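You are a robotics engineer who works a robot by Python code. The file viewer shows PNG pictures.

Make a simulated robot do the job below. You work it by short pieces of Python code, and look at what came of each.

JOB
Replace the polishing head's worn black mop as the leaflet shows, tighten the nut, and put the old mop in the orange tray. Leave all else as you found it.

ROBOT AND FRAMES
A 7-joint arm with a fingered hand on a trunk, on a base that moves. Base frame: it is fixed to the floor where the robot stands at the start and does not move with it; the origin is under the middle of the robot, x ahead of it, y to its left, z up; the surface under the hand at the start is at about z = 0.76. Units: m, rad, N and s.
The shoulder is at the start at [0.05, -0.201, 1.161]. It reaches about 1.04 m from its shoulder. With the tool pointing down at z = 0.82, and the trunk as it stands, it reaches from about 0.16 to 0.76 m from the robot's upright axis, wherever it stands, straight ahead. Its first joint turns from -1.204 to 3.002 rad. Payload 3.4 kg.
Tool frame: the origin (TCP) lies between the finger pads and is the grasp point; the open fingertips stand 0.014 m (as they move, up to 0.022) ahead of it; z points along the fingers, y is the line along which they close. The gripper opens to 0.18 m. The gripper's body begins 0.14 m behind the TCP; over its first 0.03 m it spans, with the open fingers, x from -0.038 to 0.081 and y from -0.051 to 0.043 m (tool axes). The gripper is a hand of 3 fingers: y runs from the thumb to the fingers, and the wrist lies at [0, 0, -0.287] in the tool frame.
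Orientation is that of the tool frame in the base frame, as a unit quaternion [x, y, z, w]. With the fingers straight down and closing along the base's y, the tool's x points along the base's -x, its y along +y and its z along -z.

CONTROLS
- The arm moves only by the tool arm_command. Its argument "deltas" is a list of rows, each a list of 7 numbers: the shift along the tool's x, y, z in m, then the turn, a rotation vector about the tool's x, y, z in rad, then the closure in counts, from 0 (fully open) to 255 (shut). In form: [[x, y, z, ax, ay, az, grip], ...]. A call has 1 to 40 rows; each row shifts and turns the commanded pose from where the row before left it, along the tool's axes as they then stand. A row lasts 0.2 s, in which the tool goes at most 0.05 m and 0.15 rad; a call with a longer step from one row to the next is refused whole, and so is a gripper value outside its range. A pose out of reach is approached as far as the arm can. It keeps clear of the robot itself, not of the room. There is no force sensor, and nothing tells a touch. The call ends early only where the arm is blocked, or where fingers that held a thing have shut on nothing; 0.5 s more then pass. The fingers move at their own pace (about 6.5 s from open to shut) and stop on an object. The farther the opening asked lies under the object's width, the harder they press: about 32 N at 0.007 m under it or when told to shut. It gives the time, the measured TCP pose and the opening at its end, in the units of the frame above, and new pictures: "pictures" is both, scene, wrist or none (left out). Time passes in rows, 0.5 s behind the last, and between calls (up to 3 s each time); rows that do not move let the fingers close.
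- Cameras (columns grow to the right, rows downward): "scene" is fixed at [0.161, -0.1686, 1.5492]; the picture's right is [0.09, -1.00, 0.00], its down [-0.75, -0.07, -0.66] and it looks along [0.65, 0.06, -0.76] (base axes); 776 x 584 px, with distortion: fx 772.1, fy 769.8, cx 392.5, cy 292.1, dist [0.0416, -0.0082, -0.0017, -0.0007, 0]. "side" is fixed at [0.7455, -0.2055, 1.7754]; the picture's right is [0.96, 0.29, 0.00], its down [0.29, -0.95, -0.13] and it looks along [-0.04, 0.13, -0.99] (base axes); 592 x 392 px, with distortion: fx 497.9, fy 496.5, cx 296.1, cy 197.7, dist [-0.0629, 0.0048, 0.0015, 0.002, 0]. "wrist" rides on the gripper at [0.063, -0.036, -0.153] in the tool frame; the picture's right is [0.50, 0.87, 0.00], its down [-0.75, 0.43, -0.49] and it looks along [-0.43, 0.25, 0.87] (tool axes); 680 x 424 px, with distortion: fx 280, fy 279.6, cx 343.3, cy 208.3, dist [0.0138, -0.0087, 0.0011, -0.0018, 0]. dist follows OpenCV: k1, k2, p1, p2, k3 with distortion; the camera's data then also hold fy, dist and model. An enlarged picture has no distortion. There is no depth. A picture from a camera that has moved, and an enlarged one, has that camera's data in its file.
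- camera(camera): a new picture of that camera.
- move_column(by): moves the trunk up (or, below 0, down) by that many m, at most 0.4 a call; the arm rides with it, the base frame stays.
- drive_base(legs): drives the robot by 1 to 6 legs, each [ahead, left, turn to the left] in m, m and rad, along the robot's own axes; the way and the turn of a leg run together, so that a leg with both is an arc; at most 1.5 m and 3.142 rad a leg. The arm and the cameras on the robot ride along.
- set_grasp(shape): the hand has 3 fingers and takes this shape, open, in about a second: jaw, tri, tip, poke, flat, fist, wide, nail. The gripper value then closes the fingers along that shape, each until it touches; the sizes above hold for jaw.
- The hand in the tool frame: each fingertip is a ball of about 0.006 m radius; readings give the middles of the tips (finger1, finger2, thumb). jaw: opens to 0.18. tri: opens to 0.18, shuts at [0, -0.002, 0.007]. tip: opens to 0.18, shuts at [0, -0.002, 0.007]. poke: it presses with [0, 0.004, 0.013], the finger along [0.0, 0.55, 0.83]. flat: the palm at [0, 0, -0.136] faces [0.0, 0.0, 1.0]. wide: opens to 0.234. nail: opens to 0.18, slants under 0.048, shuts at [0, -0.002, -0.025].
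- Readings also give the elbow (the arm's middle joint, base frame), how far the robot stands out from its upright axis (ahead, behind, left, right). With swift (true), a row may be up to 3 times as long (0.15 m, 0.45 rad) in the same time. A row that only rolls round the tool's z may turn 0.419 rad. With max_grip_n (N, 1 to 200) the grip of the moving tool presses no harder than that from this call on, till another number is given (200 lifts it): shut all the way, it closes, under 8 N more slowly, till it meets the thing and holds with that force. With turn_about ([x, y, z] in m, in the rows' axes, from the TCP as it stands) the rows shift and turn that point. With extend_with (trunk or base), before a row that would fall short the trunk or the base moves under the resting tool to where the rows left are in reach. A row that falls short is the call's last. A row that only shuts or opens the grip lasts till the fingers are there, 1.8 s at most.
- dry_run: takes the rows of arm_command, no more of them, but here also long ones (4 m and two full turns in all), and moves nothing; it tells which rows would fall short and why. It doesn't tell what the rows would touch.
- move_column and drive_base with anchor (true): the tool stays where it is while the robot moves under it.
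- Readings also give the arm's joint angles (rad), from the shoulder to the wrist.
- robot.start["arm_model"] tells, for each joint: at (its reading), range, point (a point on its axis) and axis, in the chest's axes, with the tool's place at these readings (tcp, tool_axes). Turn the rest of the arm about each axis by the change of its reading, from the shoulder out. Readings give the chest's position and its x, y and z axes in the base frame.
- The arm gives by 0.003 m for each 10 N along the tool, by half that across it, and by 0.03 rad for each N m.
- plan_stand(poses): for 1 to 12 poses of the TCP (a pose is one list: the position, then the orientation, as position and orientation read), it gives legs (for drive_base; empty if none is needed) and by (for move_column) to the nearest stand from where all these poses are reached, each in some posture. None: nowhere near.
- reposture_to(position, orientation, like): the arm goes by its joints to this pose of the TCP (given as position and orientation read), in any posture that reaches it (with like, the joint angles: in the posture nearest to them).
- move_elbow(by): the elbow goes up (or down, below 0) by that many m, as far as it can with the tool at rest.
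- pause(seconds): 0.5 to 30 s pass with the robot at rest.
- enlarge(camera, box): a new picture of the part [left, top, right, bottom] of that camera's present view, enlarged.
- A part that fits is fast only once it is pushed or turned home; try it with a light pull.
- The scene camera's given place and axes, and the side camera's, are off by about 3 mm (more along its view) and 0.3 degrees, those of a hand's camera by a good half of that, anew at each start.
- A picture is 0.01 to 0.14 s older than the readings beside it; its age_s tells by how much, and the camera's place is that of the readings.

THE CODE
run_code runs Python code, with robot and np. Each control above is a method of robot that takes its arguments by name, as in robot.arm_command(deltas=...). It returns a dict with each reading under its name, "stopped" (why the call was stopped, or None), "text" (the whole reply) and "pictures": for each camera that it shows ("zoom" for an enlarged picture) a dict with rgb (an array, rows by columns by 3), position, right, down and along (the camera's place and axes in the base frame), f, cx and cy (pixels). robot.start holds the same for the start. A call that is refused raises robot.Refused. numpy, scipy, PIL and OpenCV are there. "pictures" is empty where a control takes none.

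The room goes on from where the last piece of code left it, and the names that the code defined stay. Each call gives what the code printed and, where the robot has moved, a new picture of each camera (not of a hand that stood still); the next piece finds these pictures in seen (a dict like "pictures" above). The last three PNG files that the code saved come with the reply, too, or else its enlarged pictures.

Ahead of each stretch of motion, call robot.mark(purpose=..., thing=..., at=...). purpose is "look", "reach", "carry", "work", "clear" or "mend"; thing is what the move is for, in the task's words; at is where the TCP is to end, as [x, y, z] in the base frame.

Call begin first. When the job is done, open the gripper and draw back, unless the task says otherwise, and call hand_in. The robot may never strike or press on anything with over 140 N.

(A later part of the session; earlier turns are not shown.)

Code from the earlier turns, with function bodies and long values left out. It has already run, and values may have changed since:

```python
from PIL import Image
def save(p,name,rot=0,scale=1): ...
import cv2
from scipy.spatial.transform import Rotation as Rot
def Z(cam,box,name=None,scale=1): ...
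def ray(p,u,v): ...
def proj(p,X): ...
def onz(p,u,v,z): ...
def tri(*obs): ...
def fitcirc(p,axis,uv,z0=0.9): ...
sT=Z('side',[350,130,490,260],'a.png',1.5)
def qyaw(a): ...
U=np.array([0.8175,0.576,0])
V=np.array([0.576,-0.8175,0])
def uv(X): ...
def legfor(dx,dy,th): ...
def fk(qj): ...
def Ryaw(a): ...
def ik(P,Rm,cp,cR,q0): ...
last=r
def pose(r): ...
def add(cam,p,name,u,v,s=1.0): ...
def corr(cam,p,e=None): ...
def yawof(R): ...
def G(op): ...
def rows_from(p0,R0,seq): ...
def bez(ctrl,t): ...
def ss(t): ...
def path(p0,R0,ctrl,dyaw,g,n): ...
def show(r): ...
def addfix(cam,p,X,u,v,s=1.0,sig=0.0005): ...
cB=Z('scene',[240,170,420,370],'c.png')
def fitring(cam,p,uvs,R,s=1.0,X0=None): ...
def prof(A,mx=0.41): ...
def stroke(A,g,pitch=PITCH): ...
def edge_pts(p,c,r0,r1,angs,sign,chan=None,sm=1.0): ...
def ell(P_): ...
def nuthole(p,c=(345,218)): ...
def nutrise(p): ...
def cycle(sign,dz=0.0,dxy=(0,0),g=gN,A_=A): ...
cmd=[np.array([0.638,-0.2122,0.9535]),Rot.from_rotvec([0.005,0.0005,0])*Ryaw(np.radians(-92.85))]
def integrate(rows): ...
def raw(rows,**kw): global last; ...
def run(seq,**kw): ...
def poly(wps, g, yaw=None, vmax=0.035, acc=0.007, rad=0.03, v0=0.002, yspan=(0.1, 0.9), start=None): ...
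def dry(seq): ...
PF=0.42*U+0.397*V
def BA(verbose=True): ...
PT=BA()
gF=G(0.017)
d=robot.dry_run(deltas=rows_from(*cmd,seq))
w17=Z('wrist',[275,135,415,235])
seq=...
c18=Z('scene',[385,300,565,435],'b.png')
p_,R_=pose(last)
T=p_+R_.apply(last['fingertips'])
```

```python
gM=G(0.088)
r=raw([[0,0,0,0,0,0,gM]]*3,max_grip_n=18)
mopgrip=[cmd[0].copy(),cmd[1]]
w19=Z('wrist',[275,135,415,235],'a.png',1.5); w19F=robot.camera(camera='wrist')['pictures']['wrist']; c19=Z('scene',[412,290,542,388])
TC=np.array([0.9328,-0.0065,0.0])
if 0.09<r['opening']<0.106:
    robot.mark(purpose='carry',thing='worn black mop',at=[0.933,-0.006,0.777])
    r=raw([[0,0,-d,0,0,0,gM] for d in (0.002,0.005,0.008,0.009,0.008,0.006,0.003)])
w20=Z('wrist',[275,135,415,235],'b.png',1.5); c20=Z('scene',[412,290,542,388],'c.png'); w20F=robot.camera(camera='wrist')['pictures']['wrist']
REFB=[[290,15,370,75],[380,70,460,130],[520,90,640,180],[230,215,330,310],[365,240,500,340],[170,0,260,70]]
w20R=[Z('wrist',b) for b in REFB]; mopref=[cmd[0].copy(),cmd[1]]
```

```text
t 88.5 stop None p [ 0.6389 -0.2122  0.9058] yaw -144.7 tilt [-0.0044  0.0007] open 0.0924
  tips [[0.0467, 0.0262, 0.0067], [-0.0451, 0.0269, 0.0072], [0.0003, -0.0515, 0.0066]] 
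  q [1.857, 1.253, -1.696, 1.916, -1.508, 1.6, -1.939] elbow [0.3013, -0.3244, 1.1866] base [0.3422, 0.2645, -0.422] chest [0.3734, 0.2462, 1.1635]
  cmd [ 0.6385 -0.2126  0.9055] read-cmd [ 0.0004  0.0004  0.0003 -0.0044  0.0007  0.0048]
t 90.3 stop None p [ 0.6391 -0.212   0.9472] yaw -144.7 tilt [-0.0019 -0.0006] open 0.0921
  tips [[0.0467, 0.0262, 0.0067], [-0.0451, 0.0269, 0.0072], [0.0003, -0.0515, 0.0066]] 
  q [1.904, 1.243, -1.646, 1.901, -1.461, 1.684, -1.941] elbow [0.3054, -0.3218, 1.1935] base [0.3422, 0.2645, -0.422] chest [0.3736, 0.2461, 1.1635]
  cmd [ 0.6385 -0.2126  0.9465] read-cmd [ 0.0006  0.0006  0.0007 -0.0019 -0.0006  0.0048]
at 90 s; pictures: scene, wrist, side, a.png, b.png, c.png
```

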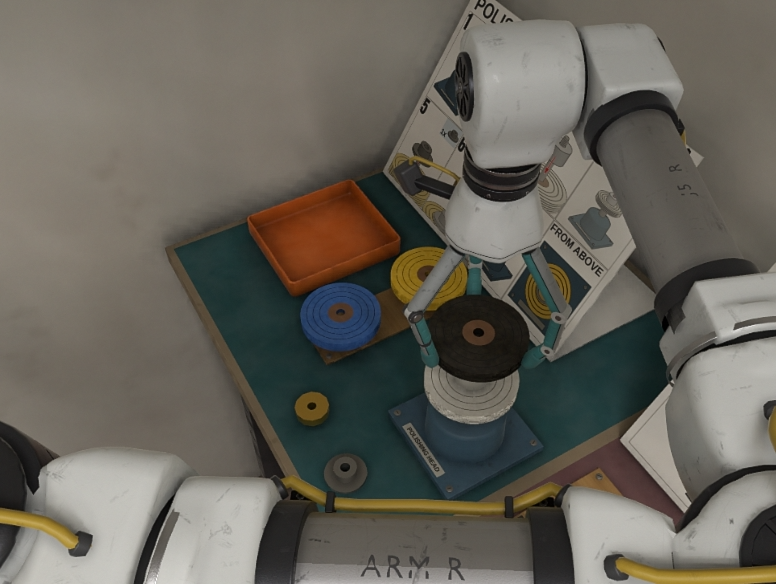

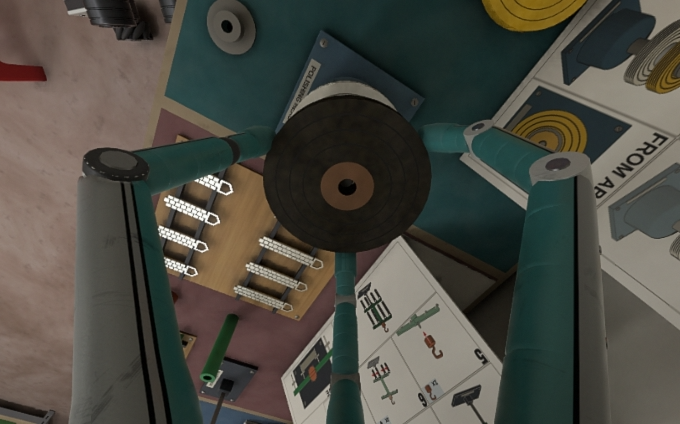

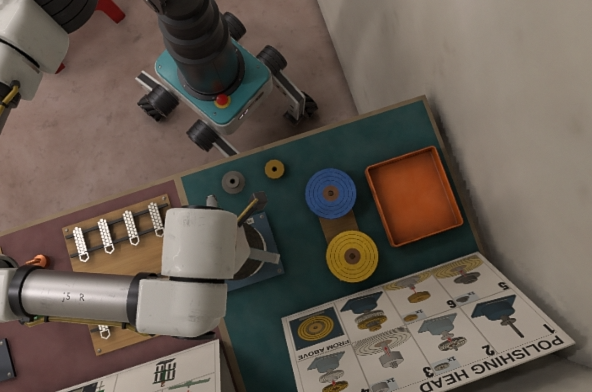

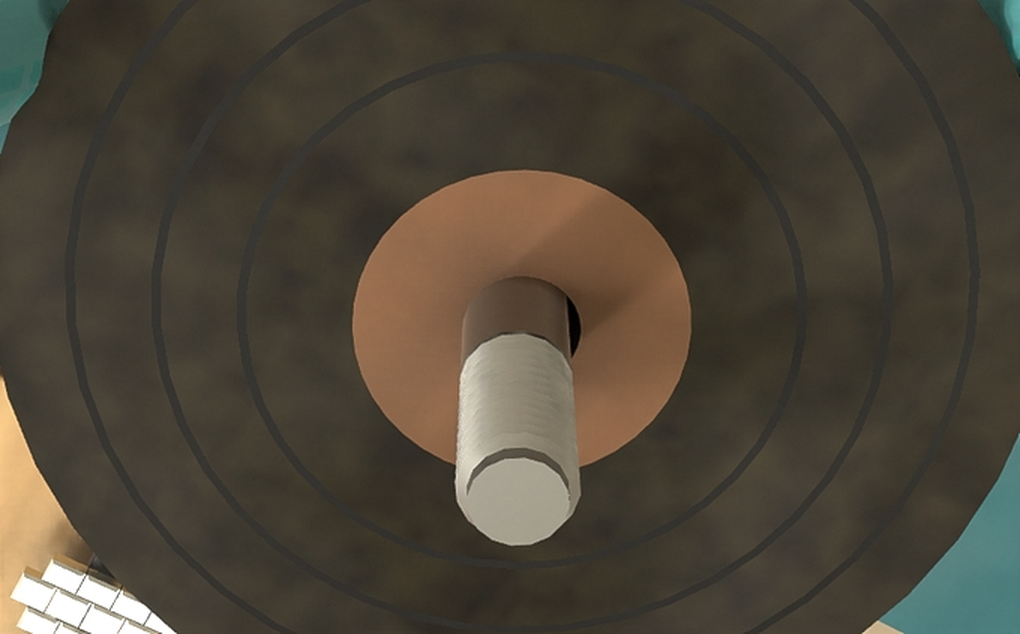

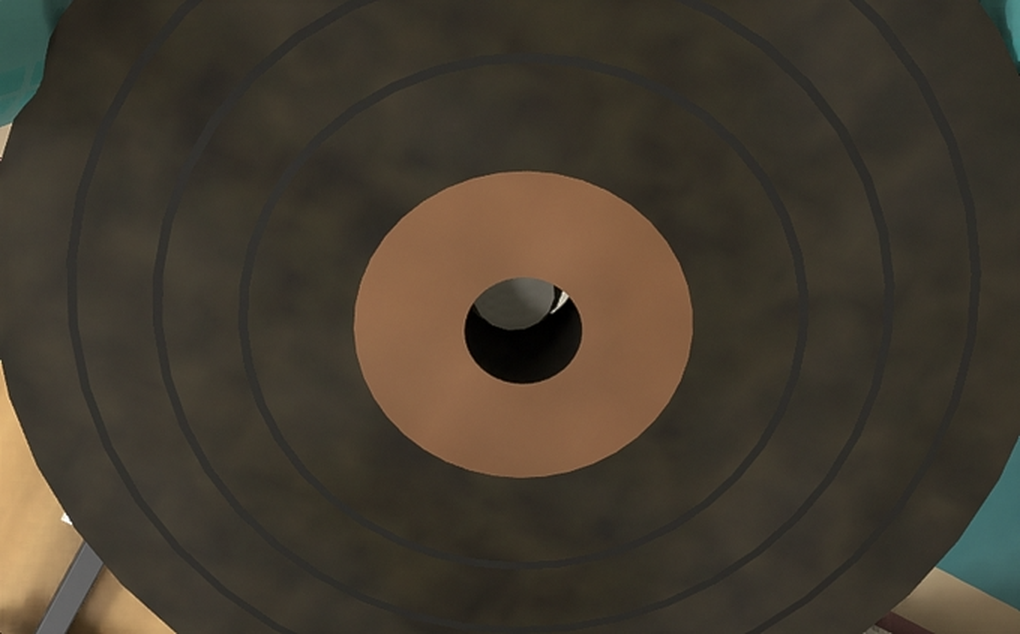

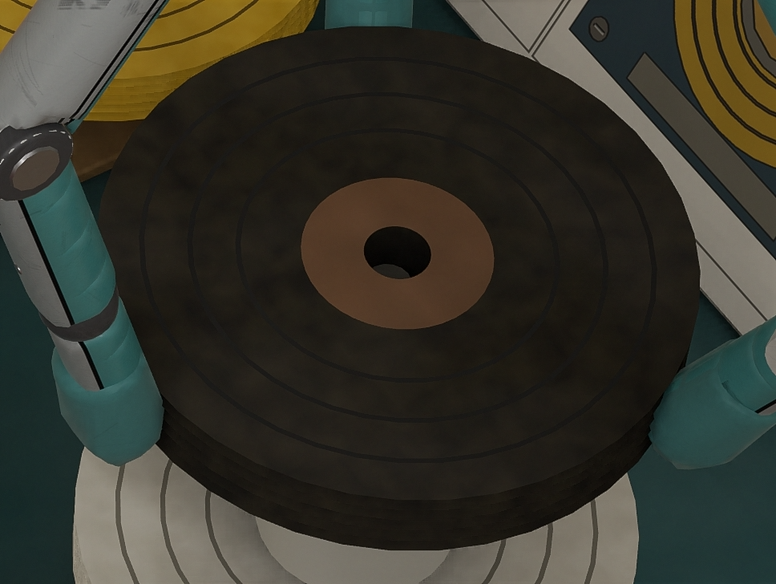

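```python
sT2=Z('side',[355,138,475,255],'a.png',2.0)
cT2=Z('scene',[240,172,410,300],'b.png')
qS,qB=corr('side',sT),corr('scene',cB)
for a,b in [((207,172),(277,328)),((505,77),(151,140)),((633,422),(445,30)),((325,524),(590,201))]:
    X,e=tri((qS,a[0]/1.5,a[1]/1.5),(qB,*b)); print(uv(X),X,e)
cF=Z('scene',[490,280,590,385],'c.png')
p_,R_=pose(last)
d2=R_.apply([-0.866,0.5,0])
for rr,h in [(0.056,0),(0.064,0.02),(0.072,0.02),(0.07,0.03)]: print(rr,h,proj(corr('scene',cF),p_+d2*rr+[0,0,h-0.007]))
```

```text
[0.689 0.459 0.788] [0.8276 0.0216 0.7883] [0.0009952227341202475, 0.0009952227341202392]
[0.833 0.459 0.787] [0.9452 0.1041 0.7868] [0.0004764437316946249, 0.0004764437316946144]
[0.833 0.624 0.786] [ 1.04  -0.03   0.786] [0.0005835914103244379, 0.000583591410324459]
[0.687 0.623 0.789] [ 0.9204 -0.1141  0.7888] [0.00020354740481954276, 0.0002035474048195396]
0.056 0 [[324.2685 443.2565]]
0.064 0.02 [[383.4191 392.9984]]
0.072 0.02 [[427.1302 411.7749]]
0.07 0.03 [[425.1405 371.6618]]
at 90 s; pictures: a.png, b.png, c.png
```

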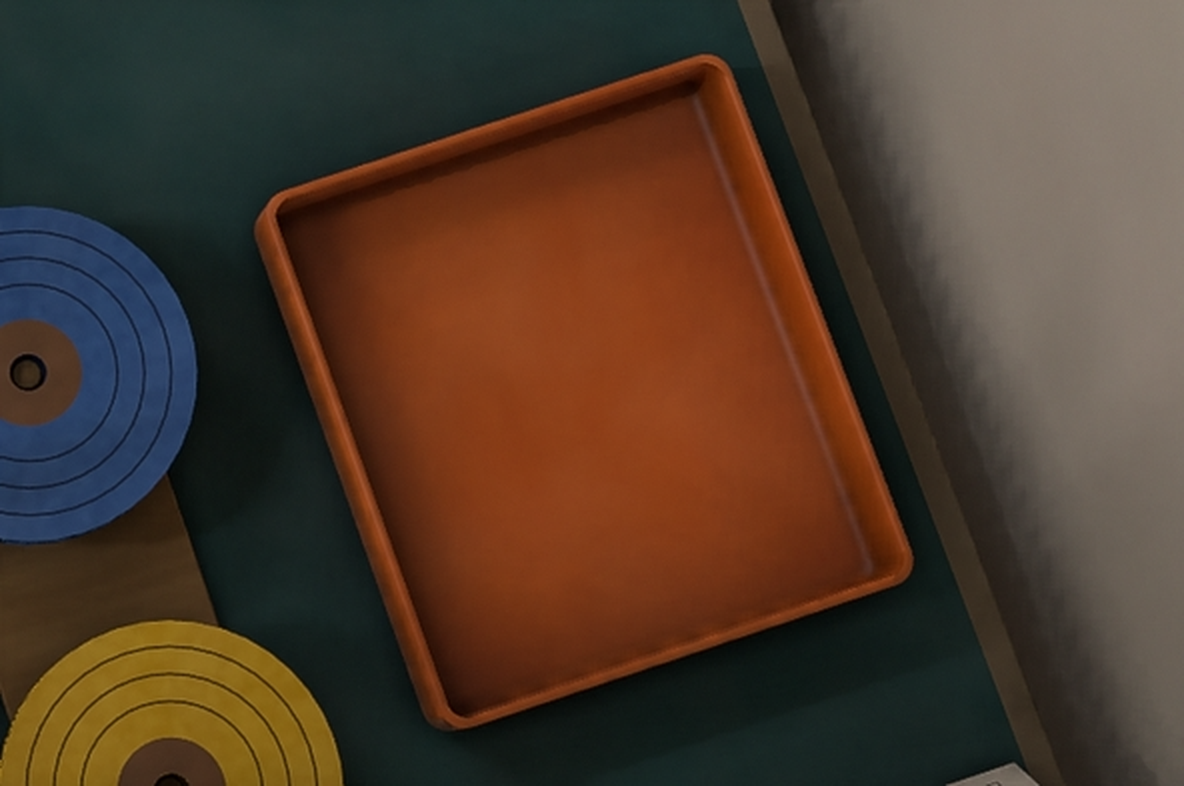

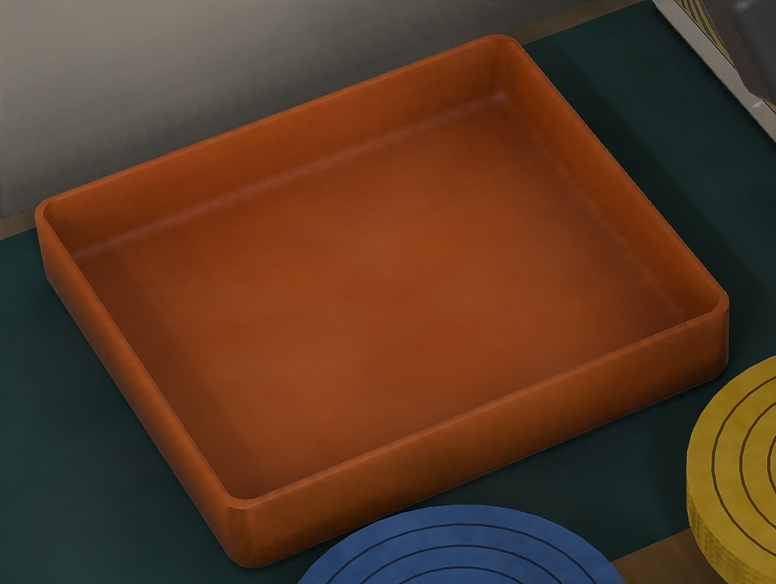

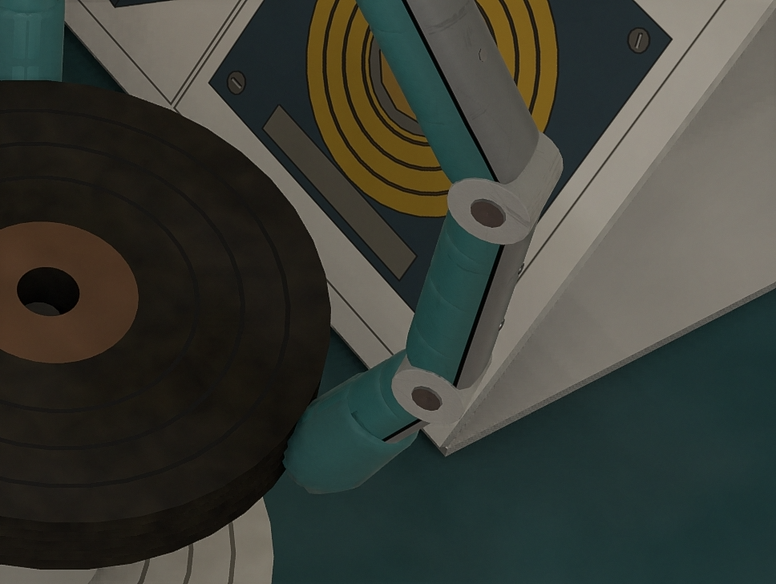

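```python
TC=0.748*U+0.544*V; print(TC)
seq=poly([[cmd[0][0],cmd[0][1],0.99],[TC[0],TC[1],0.91],[TC[0],TC[1],0.776]],gM,yaw=-125,rad=[0.025,0.07],vmax=0.035,acc=0.005,yspan=(0.12,0.8))
d=robot.dry_run(deltas=rows_from(*cmd,seq)); print(len(seq),d['text'])
if 'every row' in d['text']:
    robot.mark(purpose='carry',thing='worn black mop',at=[float(TC[0]),float(TC[1]),0.776])
    r=run(seq)
    w21=Z('wrist',[185,50,505,300],'a.png',1.5); c21=Z('scene',[240,172,410,300],'b.png'); s21=Z('side',[355,138,475,255],'c.png',1.5)
```

```text
[ 0.9248 -0.0139  0.    ]
22 every row is in reach
fingertips at the last pose, as now bent (base frame): [[0.974, 0.009, 0.77], [0.922, -0.067, 0.77], [0.883, 0.015, 0.771]]
t 95.0 stop None p [ 0.9251 -0.0142  0.7776] yaw -125.0 tilt [-0.0026 -0.0036] open 0.0919
  tips [[0.0467, 0.0262, 0.0067], [-0.046, 0.0263, 0.0072], [0.0003, -0.0515, 0.0066]] 
  q [1.62, 0.328, -1.744, 1.143, -1.545, 1.374, -2.129] elbow [0.6131, -0.1762, 1.1344] base [0.3423, 0.2645, -0.422] chest [0.3768, 0.2479, 1.162]
  cmd [ 0.9248 -0.0139  0.776 ] read-cmd [ 0.0003 -0.0003  0.0016 -0.0026 -0.0036  0.0005]
at 95 s; pictures: scene, wrist, side, a.png, b.png, c.png
```

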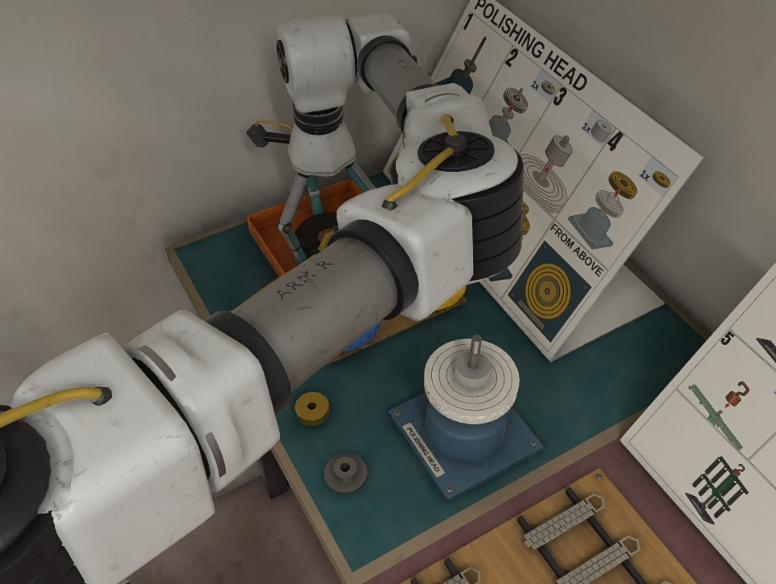

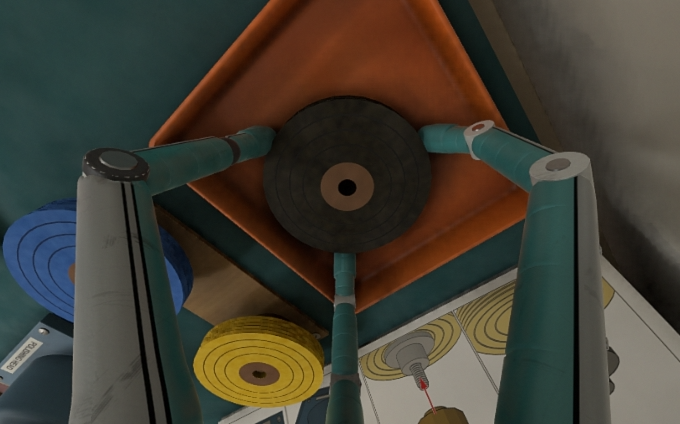

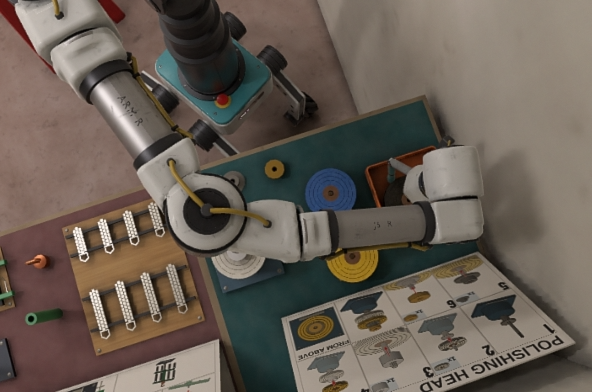

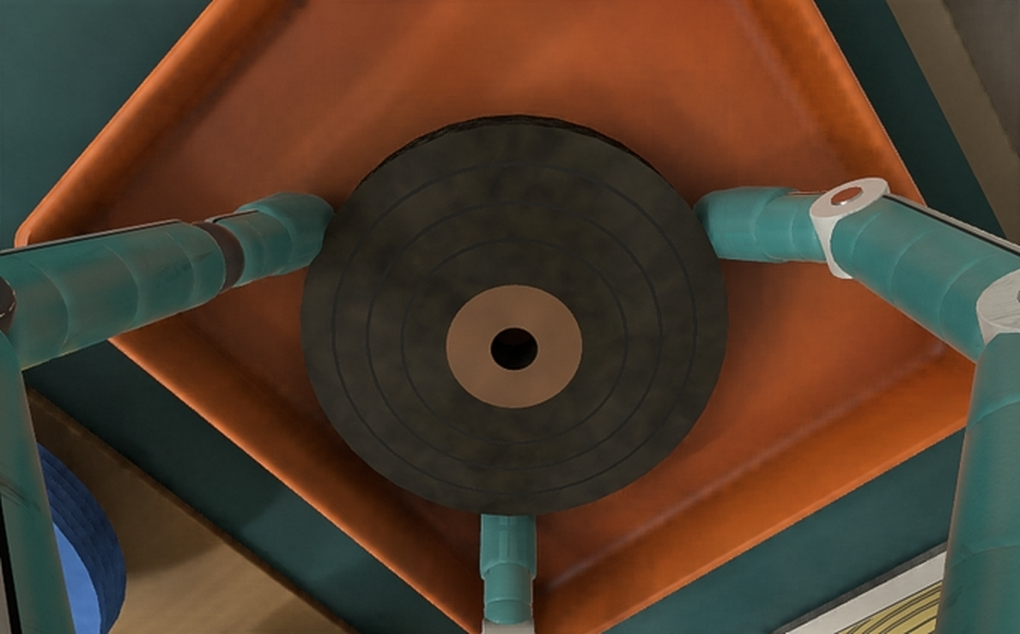

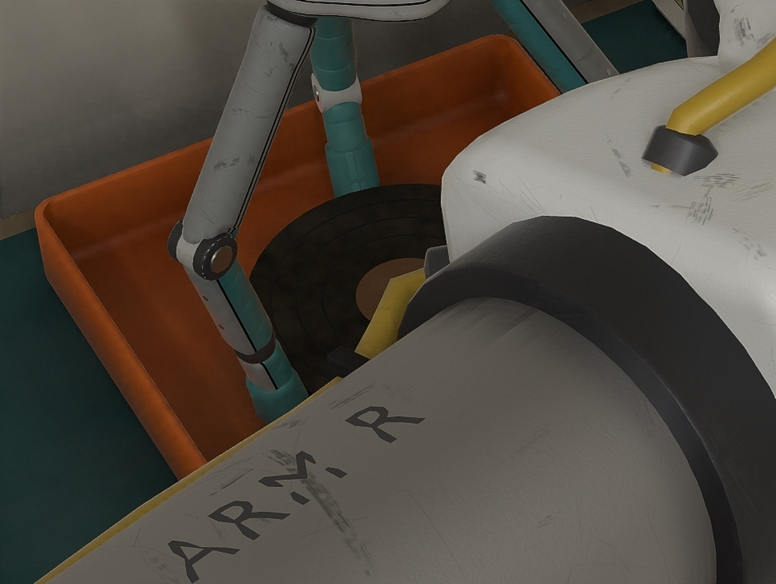

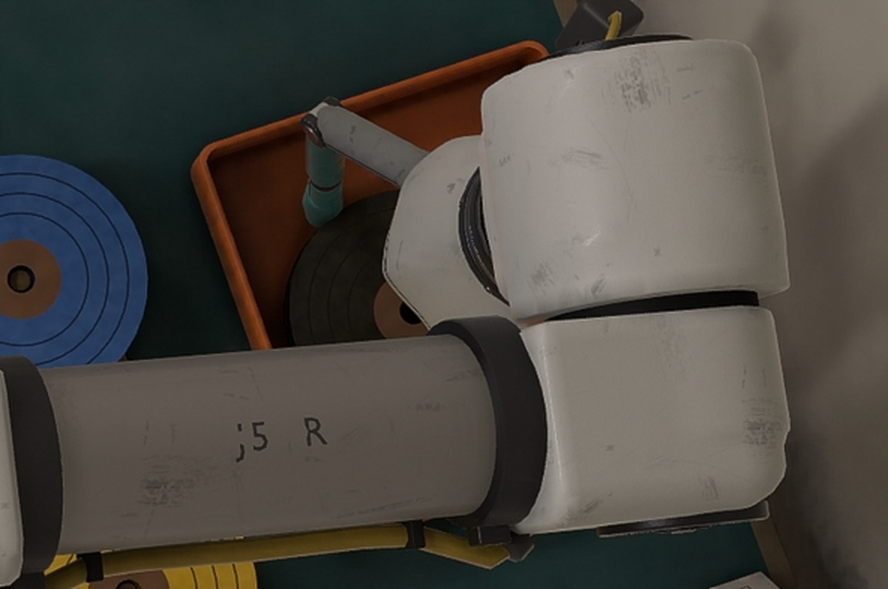

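```python
cS=Z('scene',[412,310,542,408]); qC=corr('scene',cS)
robot.mark(purpose='clear',thing='worn black mop',at=[float(TC[0]),float(TC[1]),0.776])
r=raw([[0,0,0,0,0,0,G(0.108)]])
Y=PT['yel']
robot.mark(purpose='reach',thing='yellow mop',at=[float(Y[0]),float(Y[1]),0.801])
seq=poly([[TC[0],TC[1],0.855],[Y[0],Y[1],0.86],[Y[0],Y[1],0.801]],lambda f,p:G(0.108) if f<0.12 else G(0.116),rad=[0.035,0.03],vmax=0.03,acc=0.006)
r=run(seq)
w22=Z('wrist',[235,105,455,265],'a.png',1.5); c22=Z('scene',[350,205,510,325],'b.png'); save(cS,'c.png')
```

```text
t 96.6 stop None p [ 0.9248 -0.0145  0.7773] yaw -125.1 tilt [-0.0026 -0.0036] open 0.1087
  tips [[0.0543, 0.0309, 0.006], [-0.0543, 0.0309, 0.0079], [-0.0003, -0.0595, 0.0071]] 
  q [1.62, 0.328, -1.744, 1.141, -1.545, 1.374, -2.131] elbow [0.6131, -0.1762, 1.1344] base [0.3422, 0.2645, -0.422] chest [0.3767, 0.248, 1.162]
  cmd [ 0.9248 -0.0139  0.776 ] read-cmd [-0.     -0.0006  0.0013 -0.0026 -0.0036 -0.0013]
t 97.0 stop stopped in row 1: the held thing left the tool; the commanded pose is now the measured one p [ 0.9249 -0.0142  0.7776] yaw -125.0 tilt [-0.0044 -0.0045] open 0.1035
  tips [[0.0492, 0.029, 0.0072], [-0.0498, 0.027, 0.0068], [-0.0003, -0.0595, 0.0071]] 
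  q [1.62, 0.328, -1.745, 1.143, -1.546, 1.374, -2.129] elbow [0.6131, -0.1762, 1.1344] base [0.3422, 0.2645, -0.422] chest [0.3766, 0.248, 1.1619]
  cmd [ 0.8456 -0.1585  0.801 ] read-cmd [ 0.0793  0.1443 -0.0234 -0.0044 -0.0045  0.0005]
clock: 97.0
position: [0.9249, -0.0142, 0.7776]
orientation: [0.887, 0.462, 0.001, 0.003]
opening: 0.1035
shape: jaw
fingertips: [[0.0492, 0.029, 0.0072], [-0.0498, 0.027, 0.0068], [-0.0003, -0.0595, 0.0071]]
joint angles: [1.62, 0.328, -1.745, 1.143, -1.546, 1.374, -2.129]
elbow: [0.6131, -0.1762, 1.1344]
joints allow a turn about the tool's z of: [5.061, -0.873]
trunk travel left (down, up): [-0.269, 0.273]
robot x, y, heading: [0.3422, 0.2645, -0.422]
stands out: [0.743, 0.272, 0.265, 0.377]
chest position: [0.3766, 0.248, 1.1619]
chest axes: [[0.9094, -0.4023, -0.1055], [0.4049, 0.9144, 0.0028], [0.0953, -0.0452, 0.9944]]
stopped in row 1: the held thing left the tool; the commanded pose is now the measured one
at 97 s; pictures: scene, wrist, side, a.png, b.png, c.png
```

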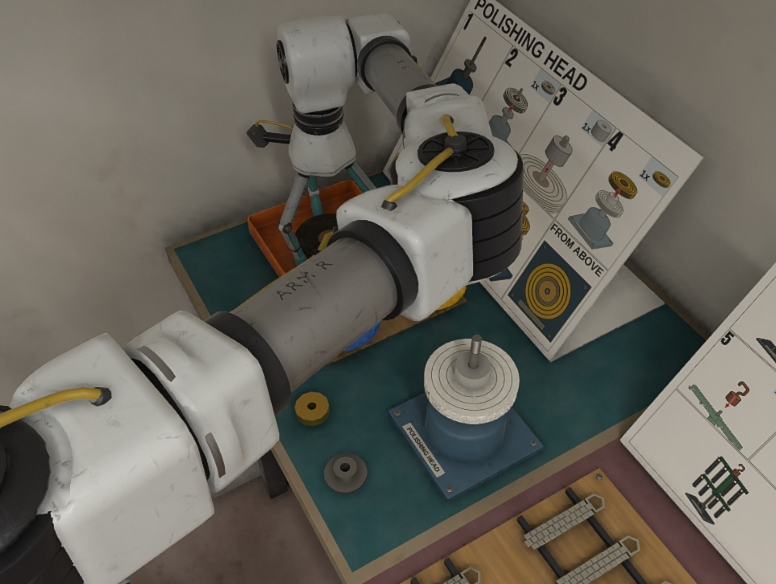

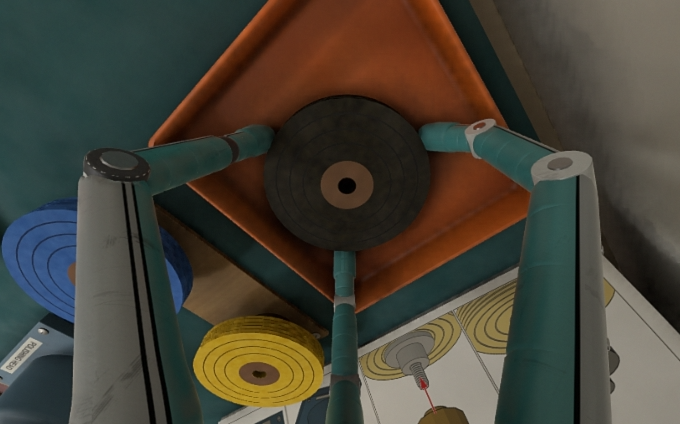

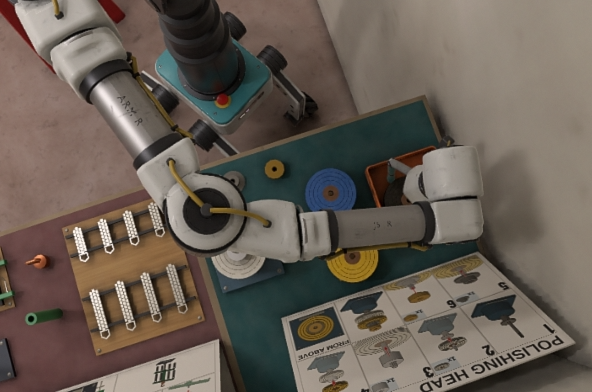

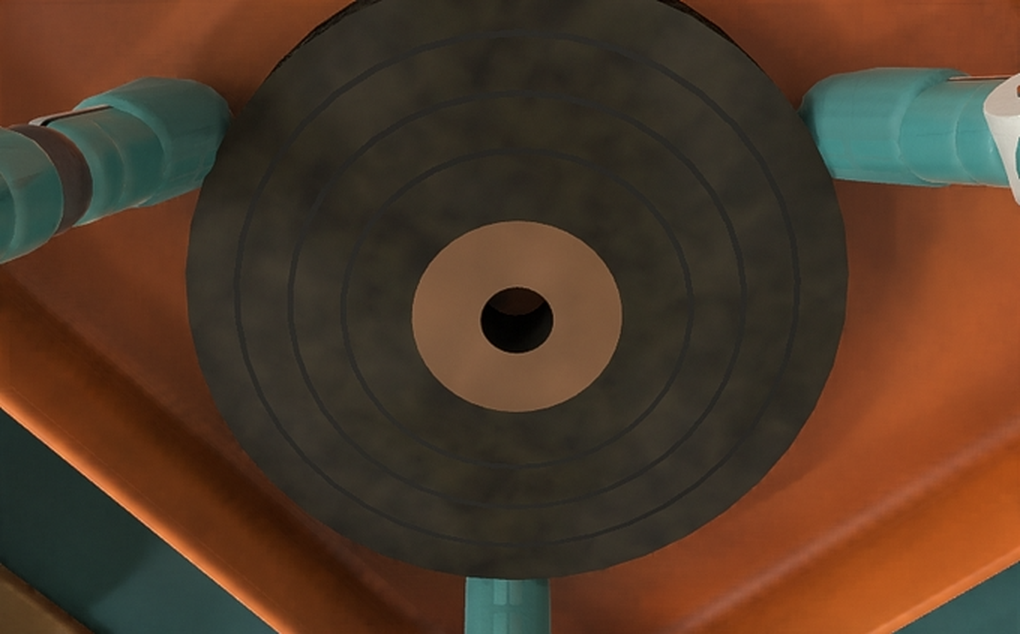

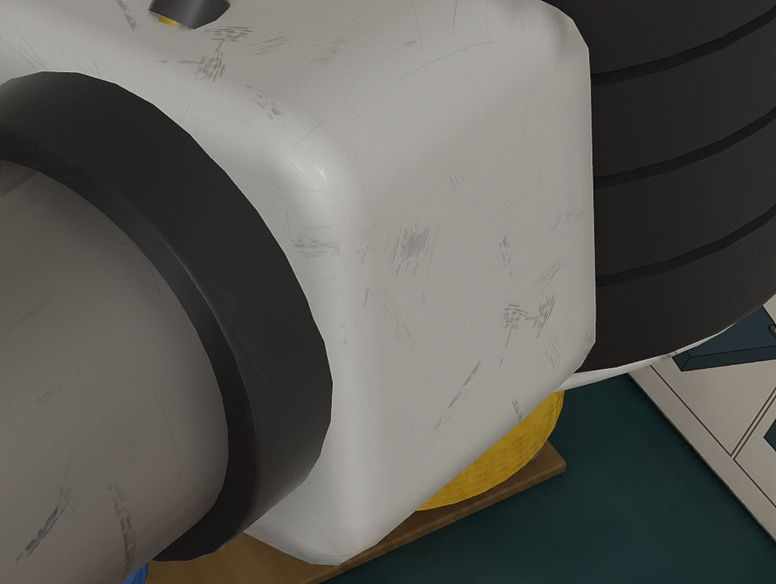

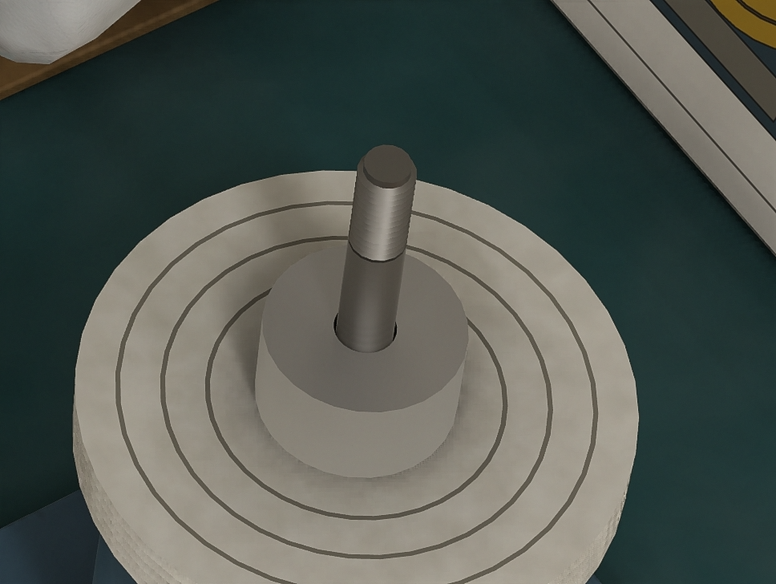

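```python
cmd[0]=np.array([0.9248,-0.0141,0.777]); cmd[1]=Rot.from_rotvec([-0.002,-0.002,0])*Ryaw(np.radians(-125))
robot.mark(purpose='reach',thing='yellow mop',at=[float(Y[0]),float(Y[1]),0.801])
seq=poly([[TC[0],TC[1],0.855],[Y[0],Y[1],0.86],[Y[0],Y[1],0.803]],lambda f,p:G(0.112) if f<0.12 else G(0.118),rad=[0.035,0.03],vmax=0.03,acc=0.006)
r=run(seq)
w22=Z('wrist',[235,105,455,265],'a.png',1.5); c22=Z('scene',[350,205,510,325],'b.png')
w22h=Z('wrist',[275,135,415,235],'c.png',1.5)
```

```text
t 100.7 stop None p [ 0.8463 -0.1577  0.8057] yaw -125.0 tilt [-0.0008 -0.0027] open 0.1174
  tips [[0.0564, 0.0313, 0.0074], [-0.0573, 0.0316, 0.0069], [-0.0002, -0.0648, 0.0069]] 
  q [1.667, 0.689, -1.737, 1.349, -1.546, 1.401, -2.288] elbow [0.5118, -0.2704, 1.155] base [0.3422, 0.2645, -0.422] chest [0.3753, 0.2468, 1.1624]
  cmd [ 0.8456 -0.1585  0.803 ] read-cmd [ 0.0007  0.0008  0.0027 -0.0009 -0.0027  0.0005]
at 101 s; pictures: scene, wrist, side, a.png, b.png, c.png
```

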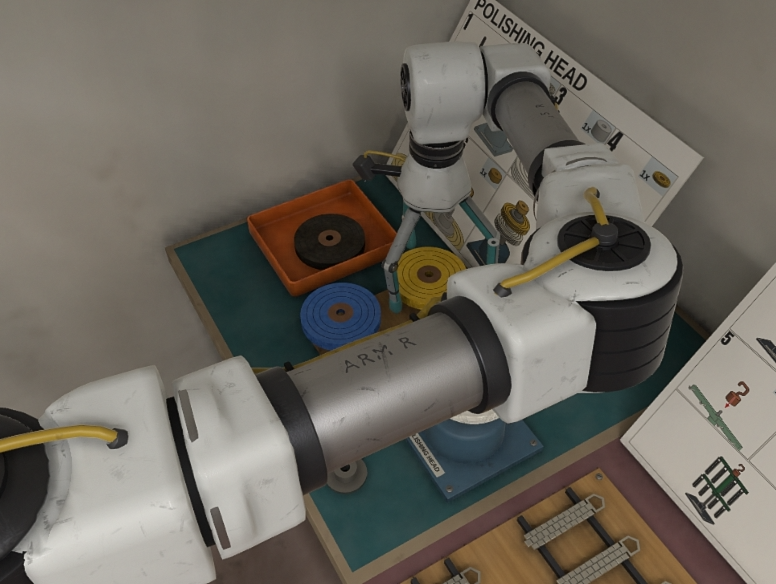

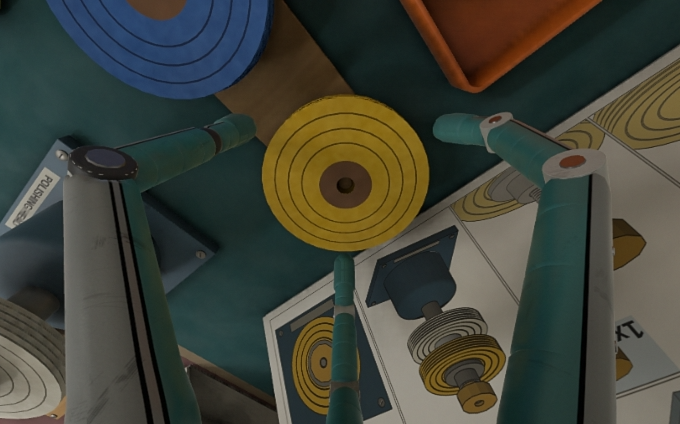

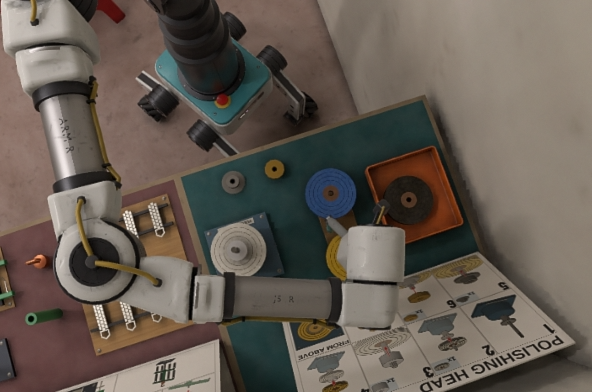

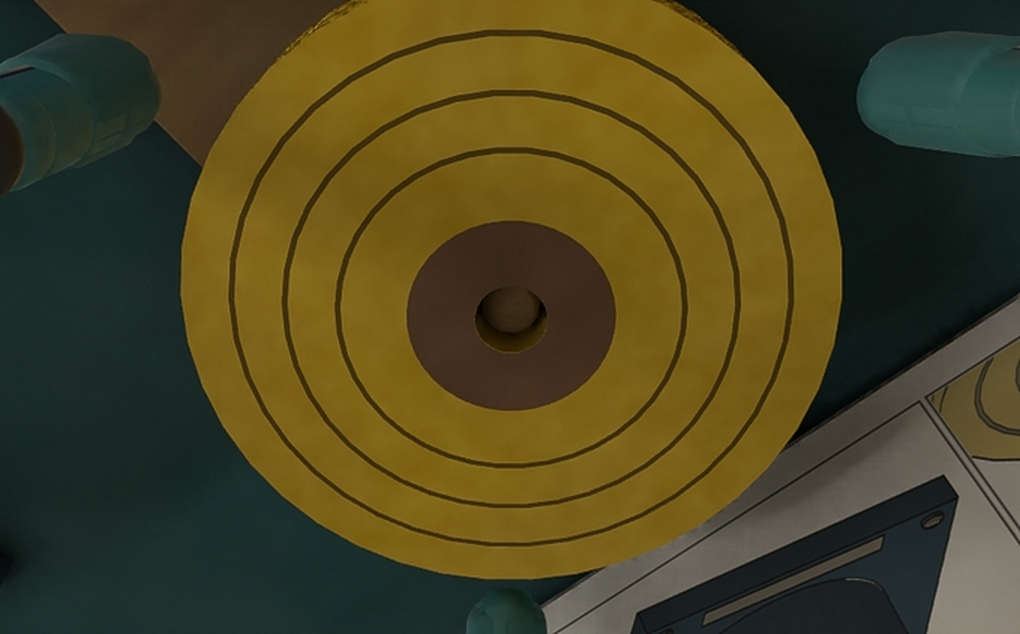

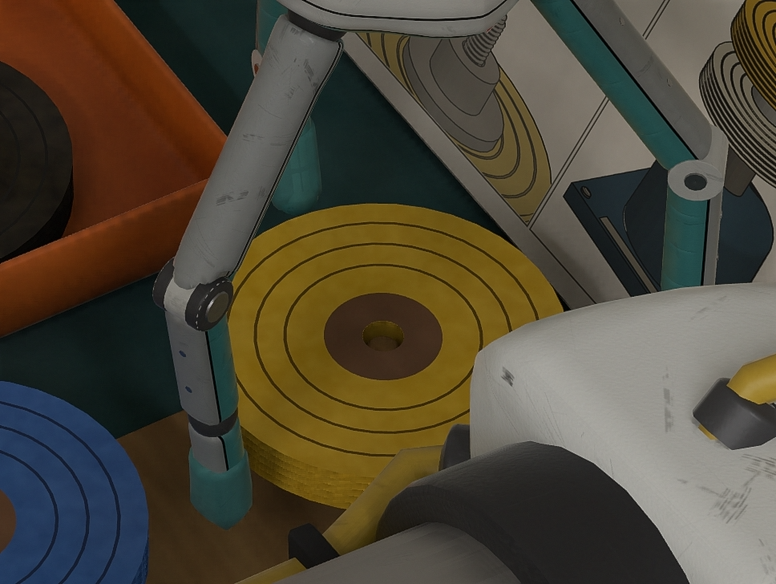

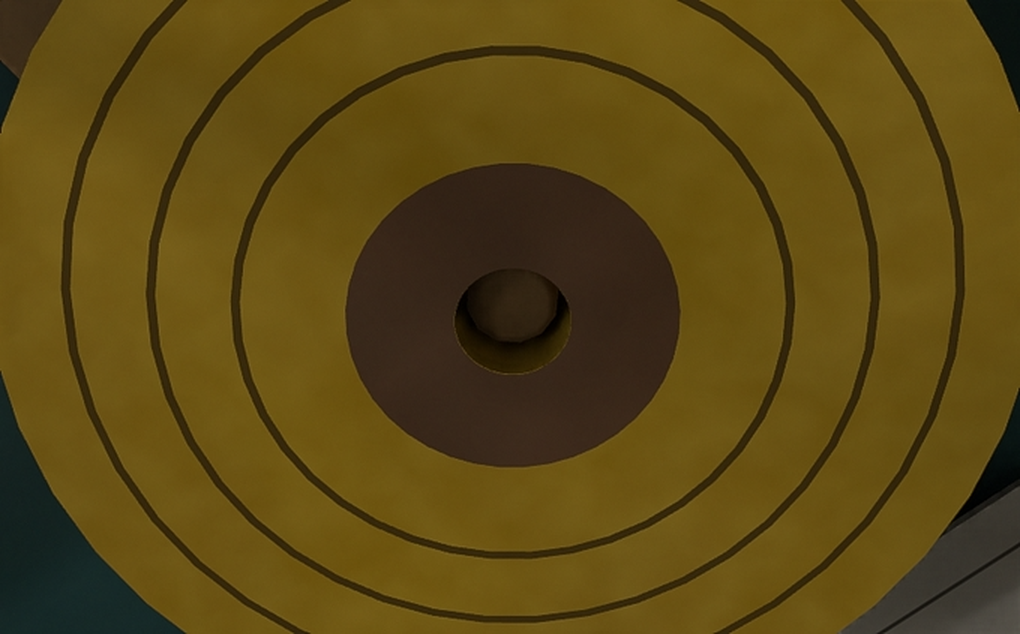

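```python
r=raw([[0,0,0.001,0,0,0,gM]]+[[0,0,0,0,0,0,gM]]*3,max_grip_n=18)
w23=Z('wrist',[275,135,415,235],'a.png',1.5)
if 0.088<r['opening']<0.104 and not r['stopped']:
    robot.mark(purpose='carry',thing='yellow mop',at=[0.6385,-0.2126,0.906])
    seq=poly([[cmd[0][0],cmd[0][1],0.87],[0.72,-0.19,0.985],[0.638,-0.2126,0.985],[0.638,-0.2126,0.956]],gM,yaw=-145,rad=[0.04,0.04,0.022],vmax=0.035,acc=0.005,yspan=(0.12,0.85))
    print(np.array([s_[0] for s_ in seq]))
    r=run(seq)
    w24=Z('wrist',[275,135,415,235],'b.png',1.5); c24=Z('scene',[412,290,542,388],'c.png'); w24F=robot.camera(camera='wrist')['pictures']['wrist']
```

```text
t 102.0 stop None p [ 0.8458 -0.1598  0.8017] yaw -125.0 tilt [-0.0008 -0.0027] open 0.0903
  tips [[0.0458, 0.027, 0.007], [-0.045, 0.027, 0.0065], [-0.0004, -0.0516, 0.0068]] 
  q [1.665, 0.691, -1.737, 1.349, -1.546, 1.4, -2.288] elbow [0.5108, -0.2699, 1.1529] base [0.3422, 0.2645, -0.422] chest [0.3753, 0.2468, 1.1624]
  cmd [ 0.8456 -0.1585  0.802 ] read-cmd [ 0.0002 -0.0013 -0.0003 -0.0009 -0.0027  0.0005]
[[ 0.8456 -0.1585  0.804 ]
 [ 0.8456 -0.1585  0.8109]
 [ 0.8456 -0.1585  0.8227]
 [ 0.8451 -0.1586  0.8395]
 [ 0.8406 -0.1597  0.8607]
 [ 0.8281 -0.1628  0.8839]
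 [ 0.8063 -0.1683  0.906 ]
 [ 0.7812 -0.1746  0.9289]
 [ 0.7561 -0.1809  0.9519]
 [ 0.7295 -0.1877  0.9727]
 [ 0.7008 -0.1953  0.9832]
 [ 0.6752 -0.2024  0.985 ]
 [ 0.6543 -0.2081  0.9846]
 [ 0.6409 -0.2118  0.9762]
 [ 0.6381 -0.2126  0.9649]
 [ 0.638  -0.2126  0.958 ]
 [ 0.638  -0.2126  0.956 ]]
t 105.9 stop None p [ 0.6381 -0.2127  0.9576] yaw -145.0 tilt [-0.0025  0.0013] open 0.0906
  tips [[0.0458, 0.027, 0.007], [-0.0448, 0.0259, 0.0067], [-0.0004, -0.0516, 0.0068]] 
  q [1.92, 1.243, -1.639, 1.899, -1.45, 1.703, -1.941] elbow [0.3036, -0.3244, 1.1989] base [0.3422, 0.2645, -0.422] chest [0.3746, 0.245, 1.1626]
  cmd [ 0.638  -0.2126  0.956 ] read-cmd [ 0.0001 -0.0001  0.0016 -0.0025  0.0013  0.0004]
at 106 s; pictures: scene, wrist, side, a.png, b.png, c.png
```

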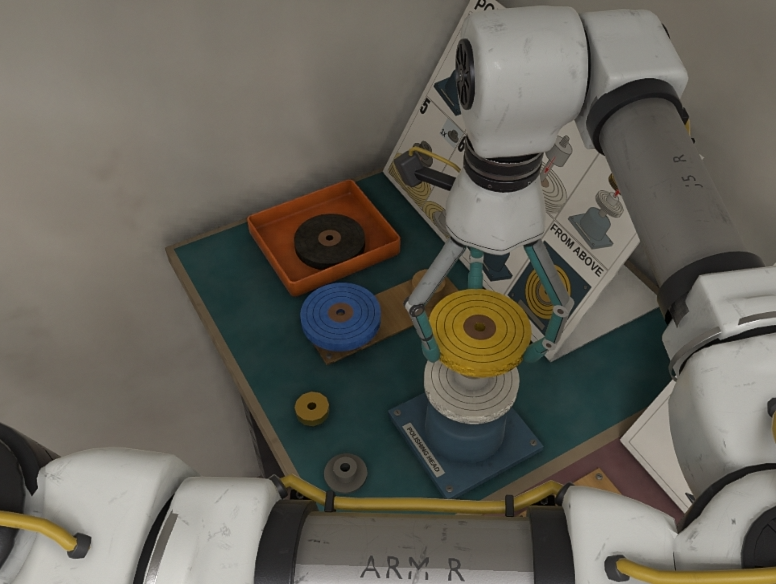

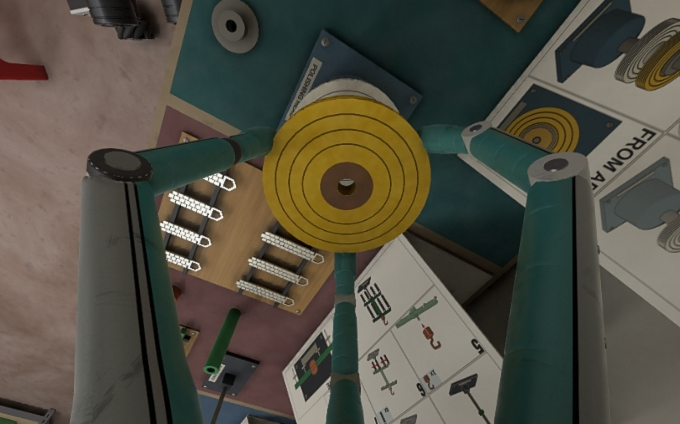

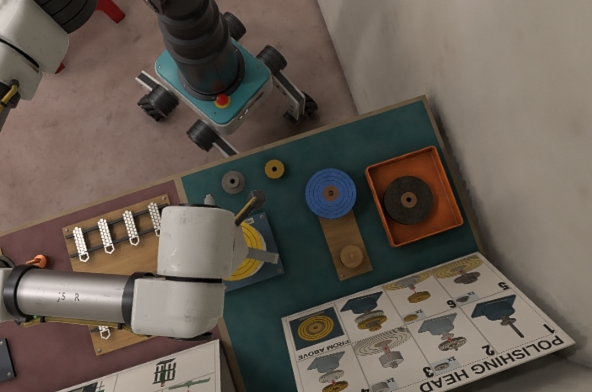

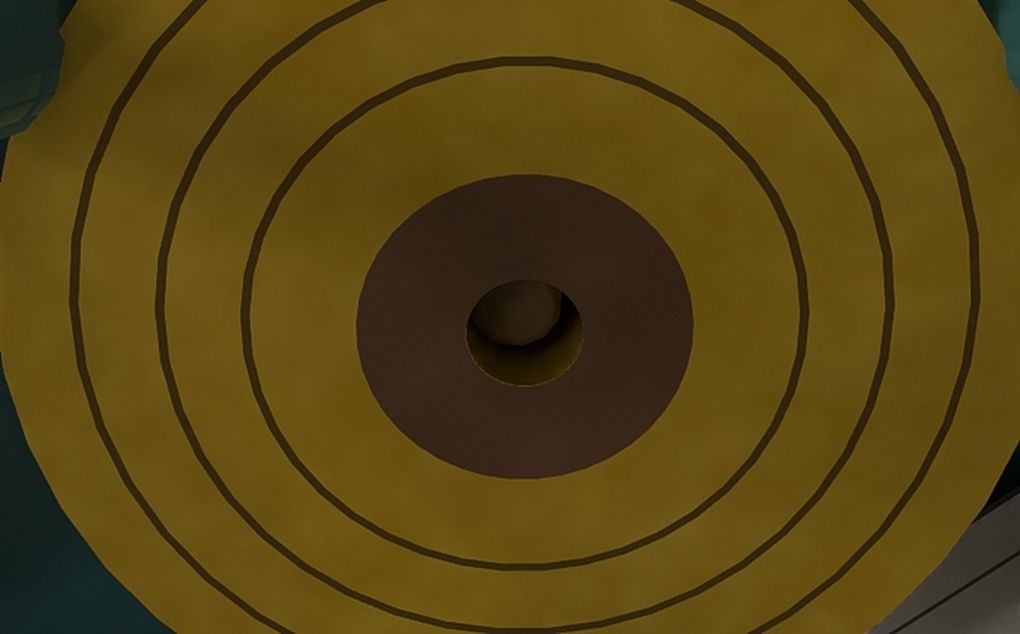

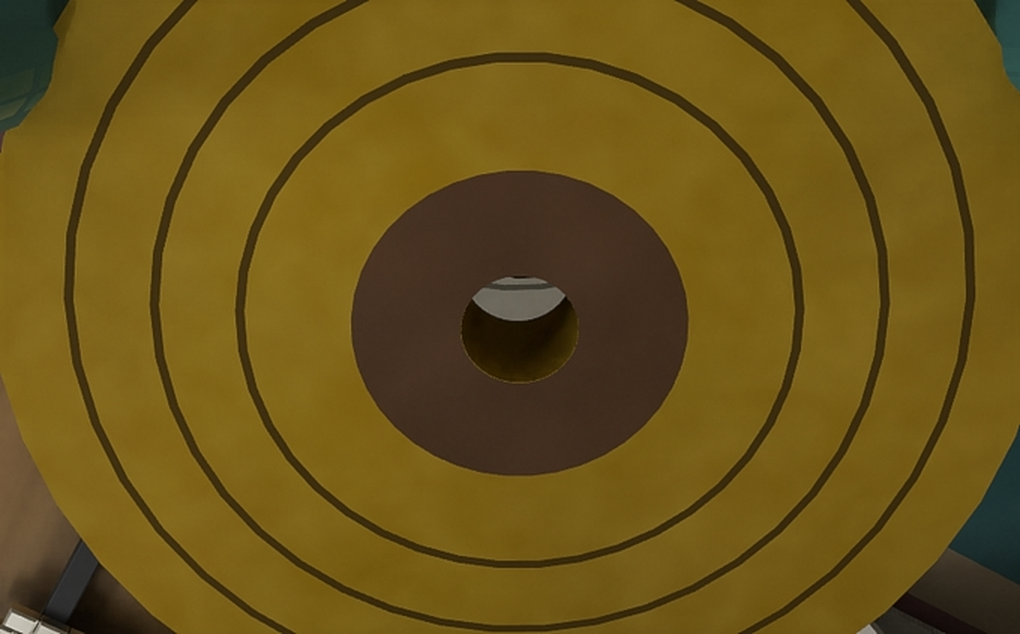

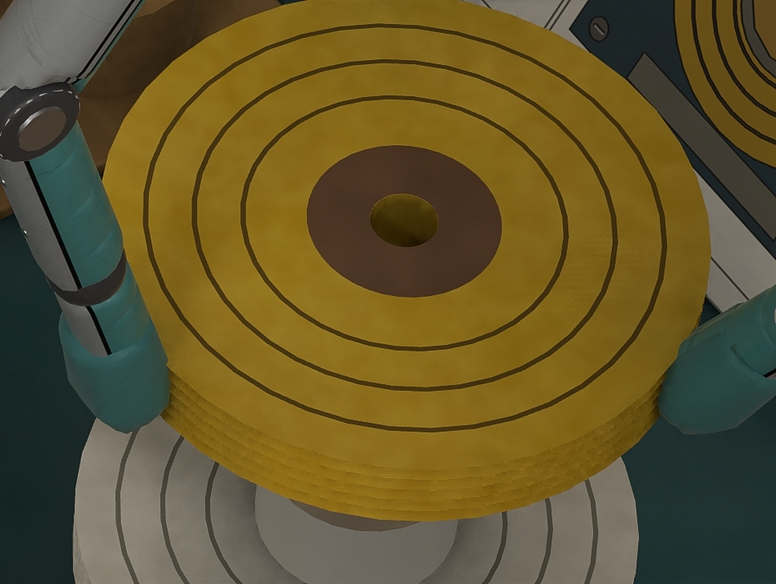

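```python
w25=Z('wrist',[325,170,369,202],'a.png')
qC=corr('scene',c24); axC=onz(qC,388,283,0.940); print('axis',axC)
print('black ref',onz(qC,397.5,252.5,0.948)-axC)
for z in (0.957,0.958,0.959): print(z,onz(qC,404,220.5,z)-axC)
# relative pose of wrist camera from the table-level background
def relpose(ref,cur,mask=None,zplane=0.762):
    a=cv2.cvtColor(ref['rgb'],cv2.COLOR_RGB2GRAY); b=cv2.cvtColor(cur['rgb'],cv2.COLOR_RGB2GRAY)
    return a,b
w24R=[Z('wrist',b) for b in REFB]
im=np.vstack([np.hstack([w20R[i]['rgb'],w24R[i]['rgb']]) for i in (0,1,5)]); Image.fromarray(im).save('b.png')
im=np.vstack([np.hstack([w20R[i]['rgb'],w24R[i]['rgb']]) for i in (2,3,4)]); Image.fromarray(im).save('c.png')
```

```text
axis [ 0.6387 -0.2128  0.94  ]
black ref [ 0.0003 -0.0009  0.008 ]
0.957 [-0.0001 -0.0012  0.017 ]
0.958 [-0.0009 -0.0011  0.018 ]
0.959 [-0.0017 -0.001   0.019 ]
at 106 s; pictures: a.png, b.png, c.png
```

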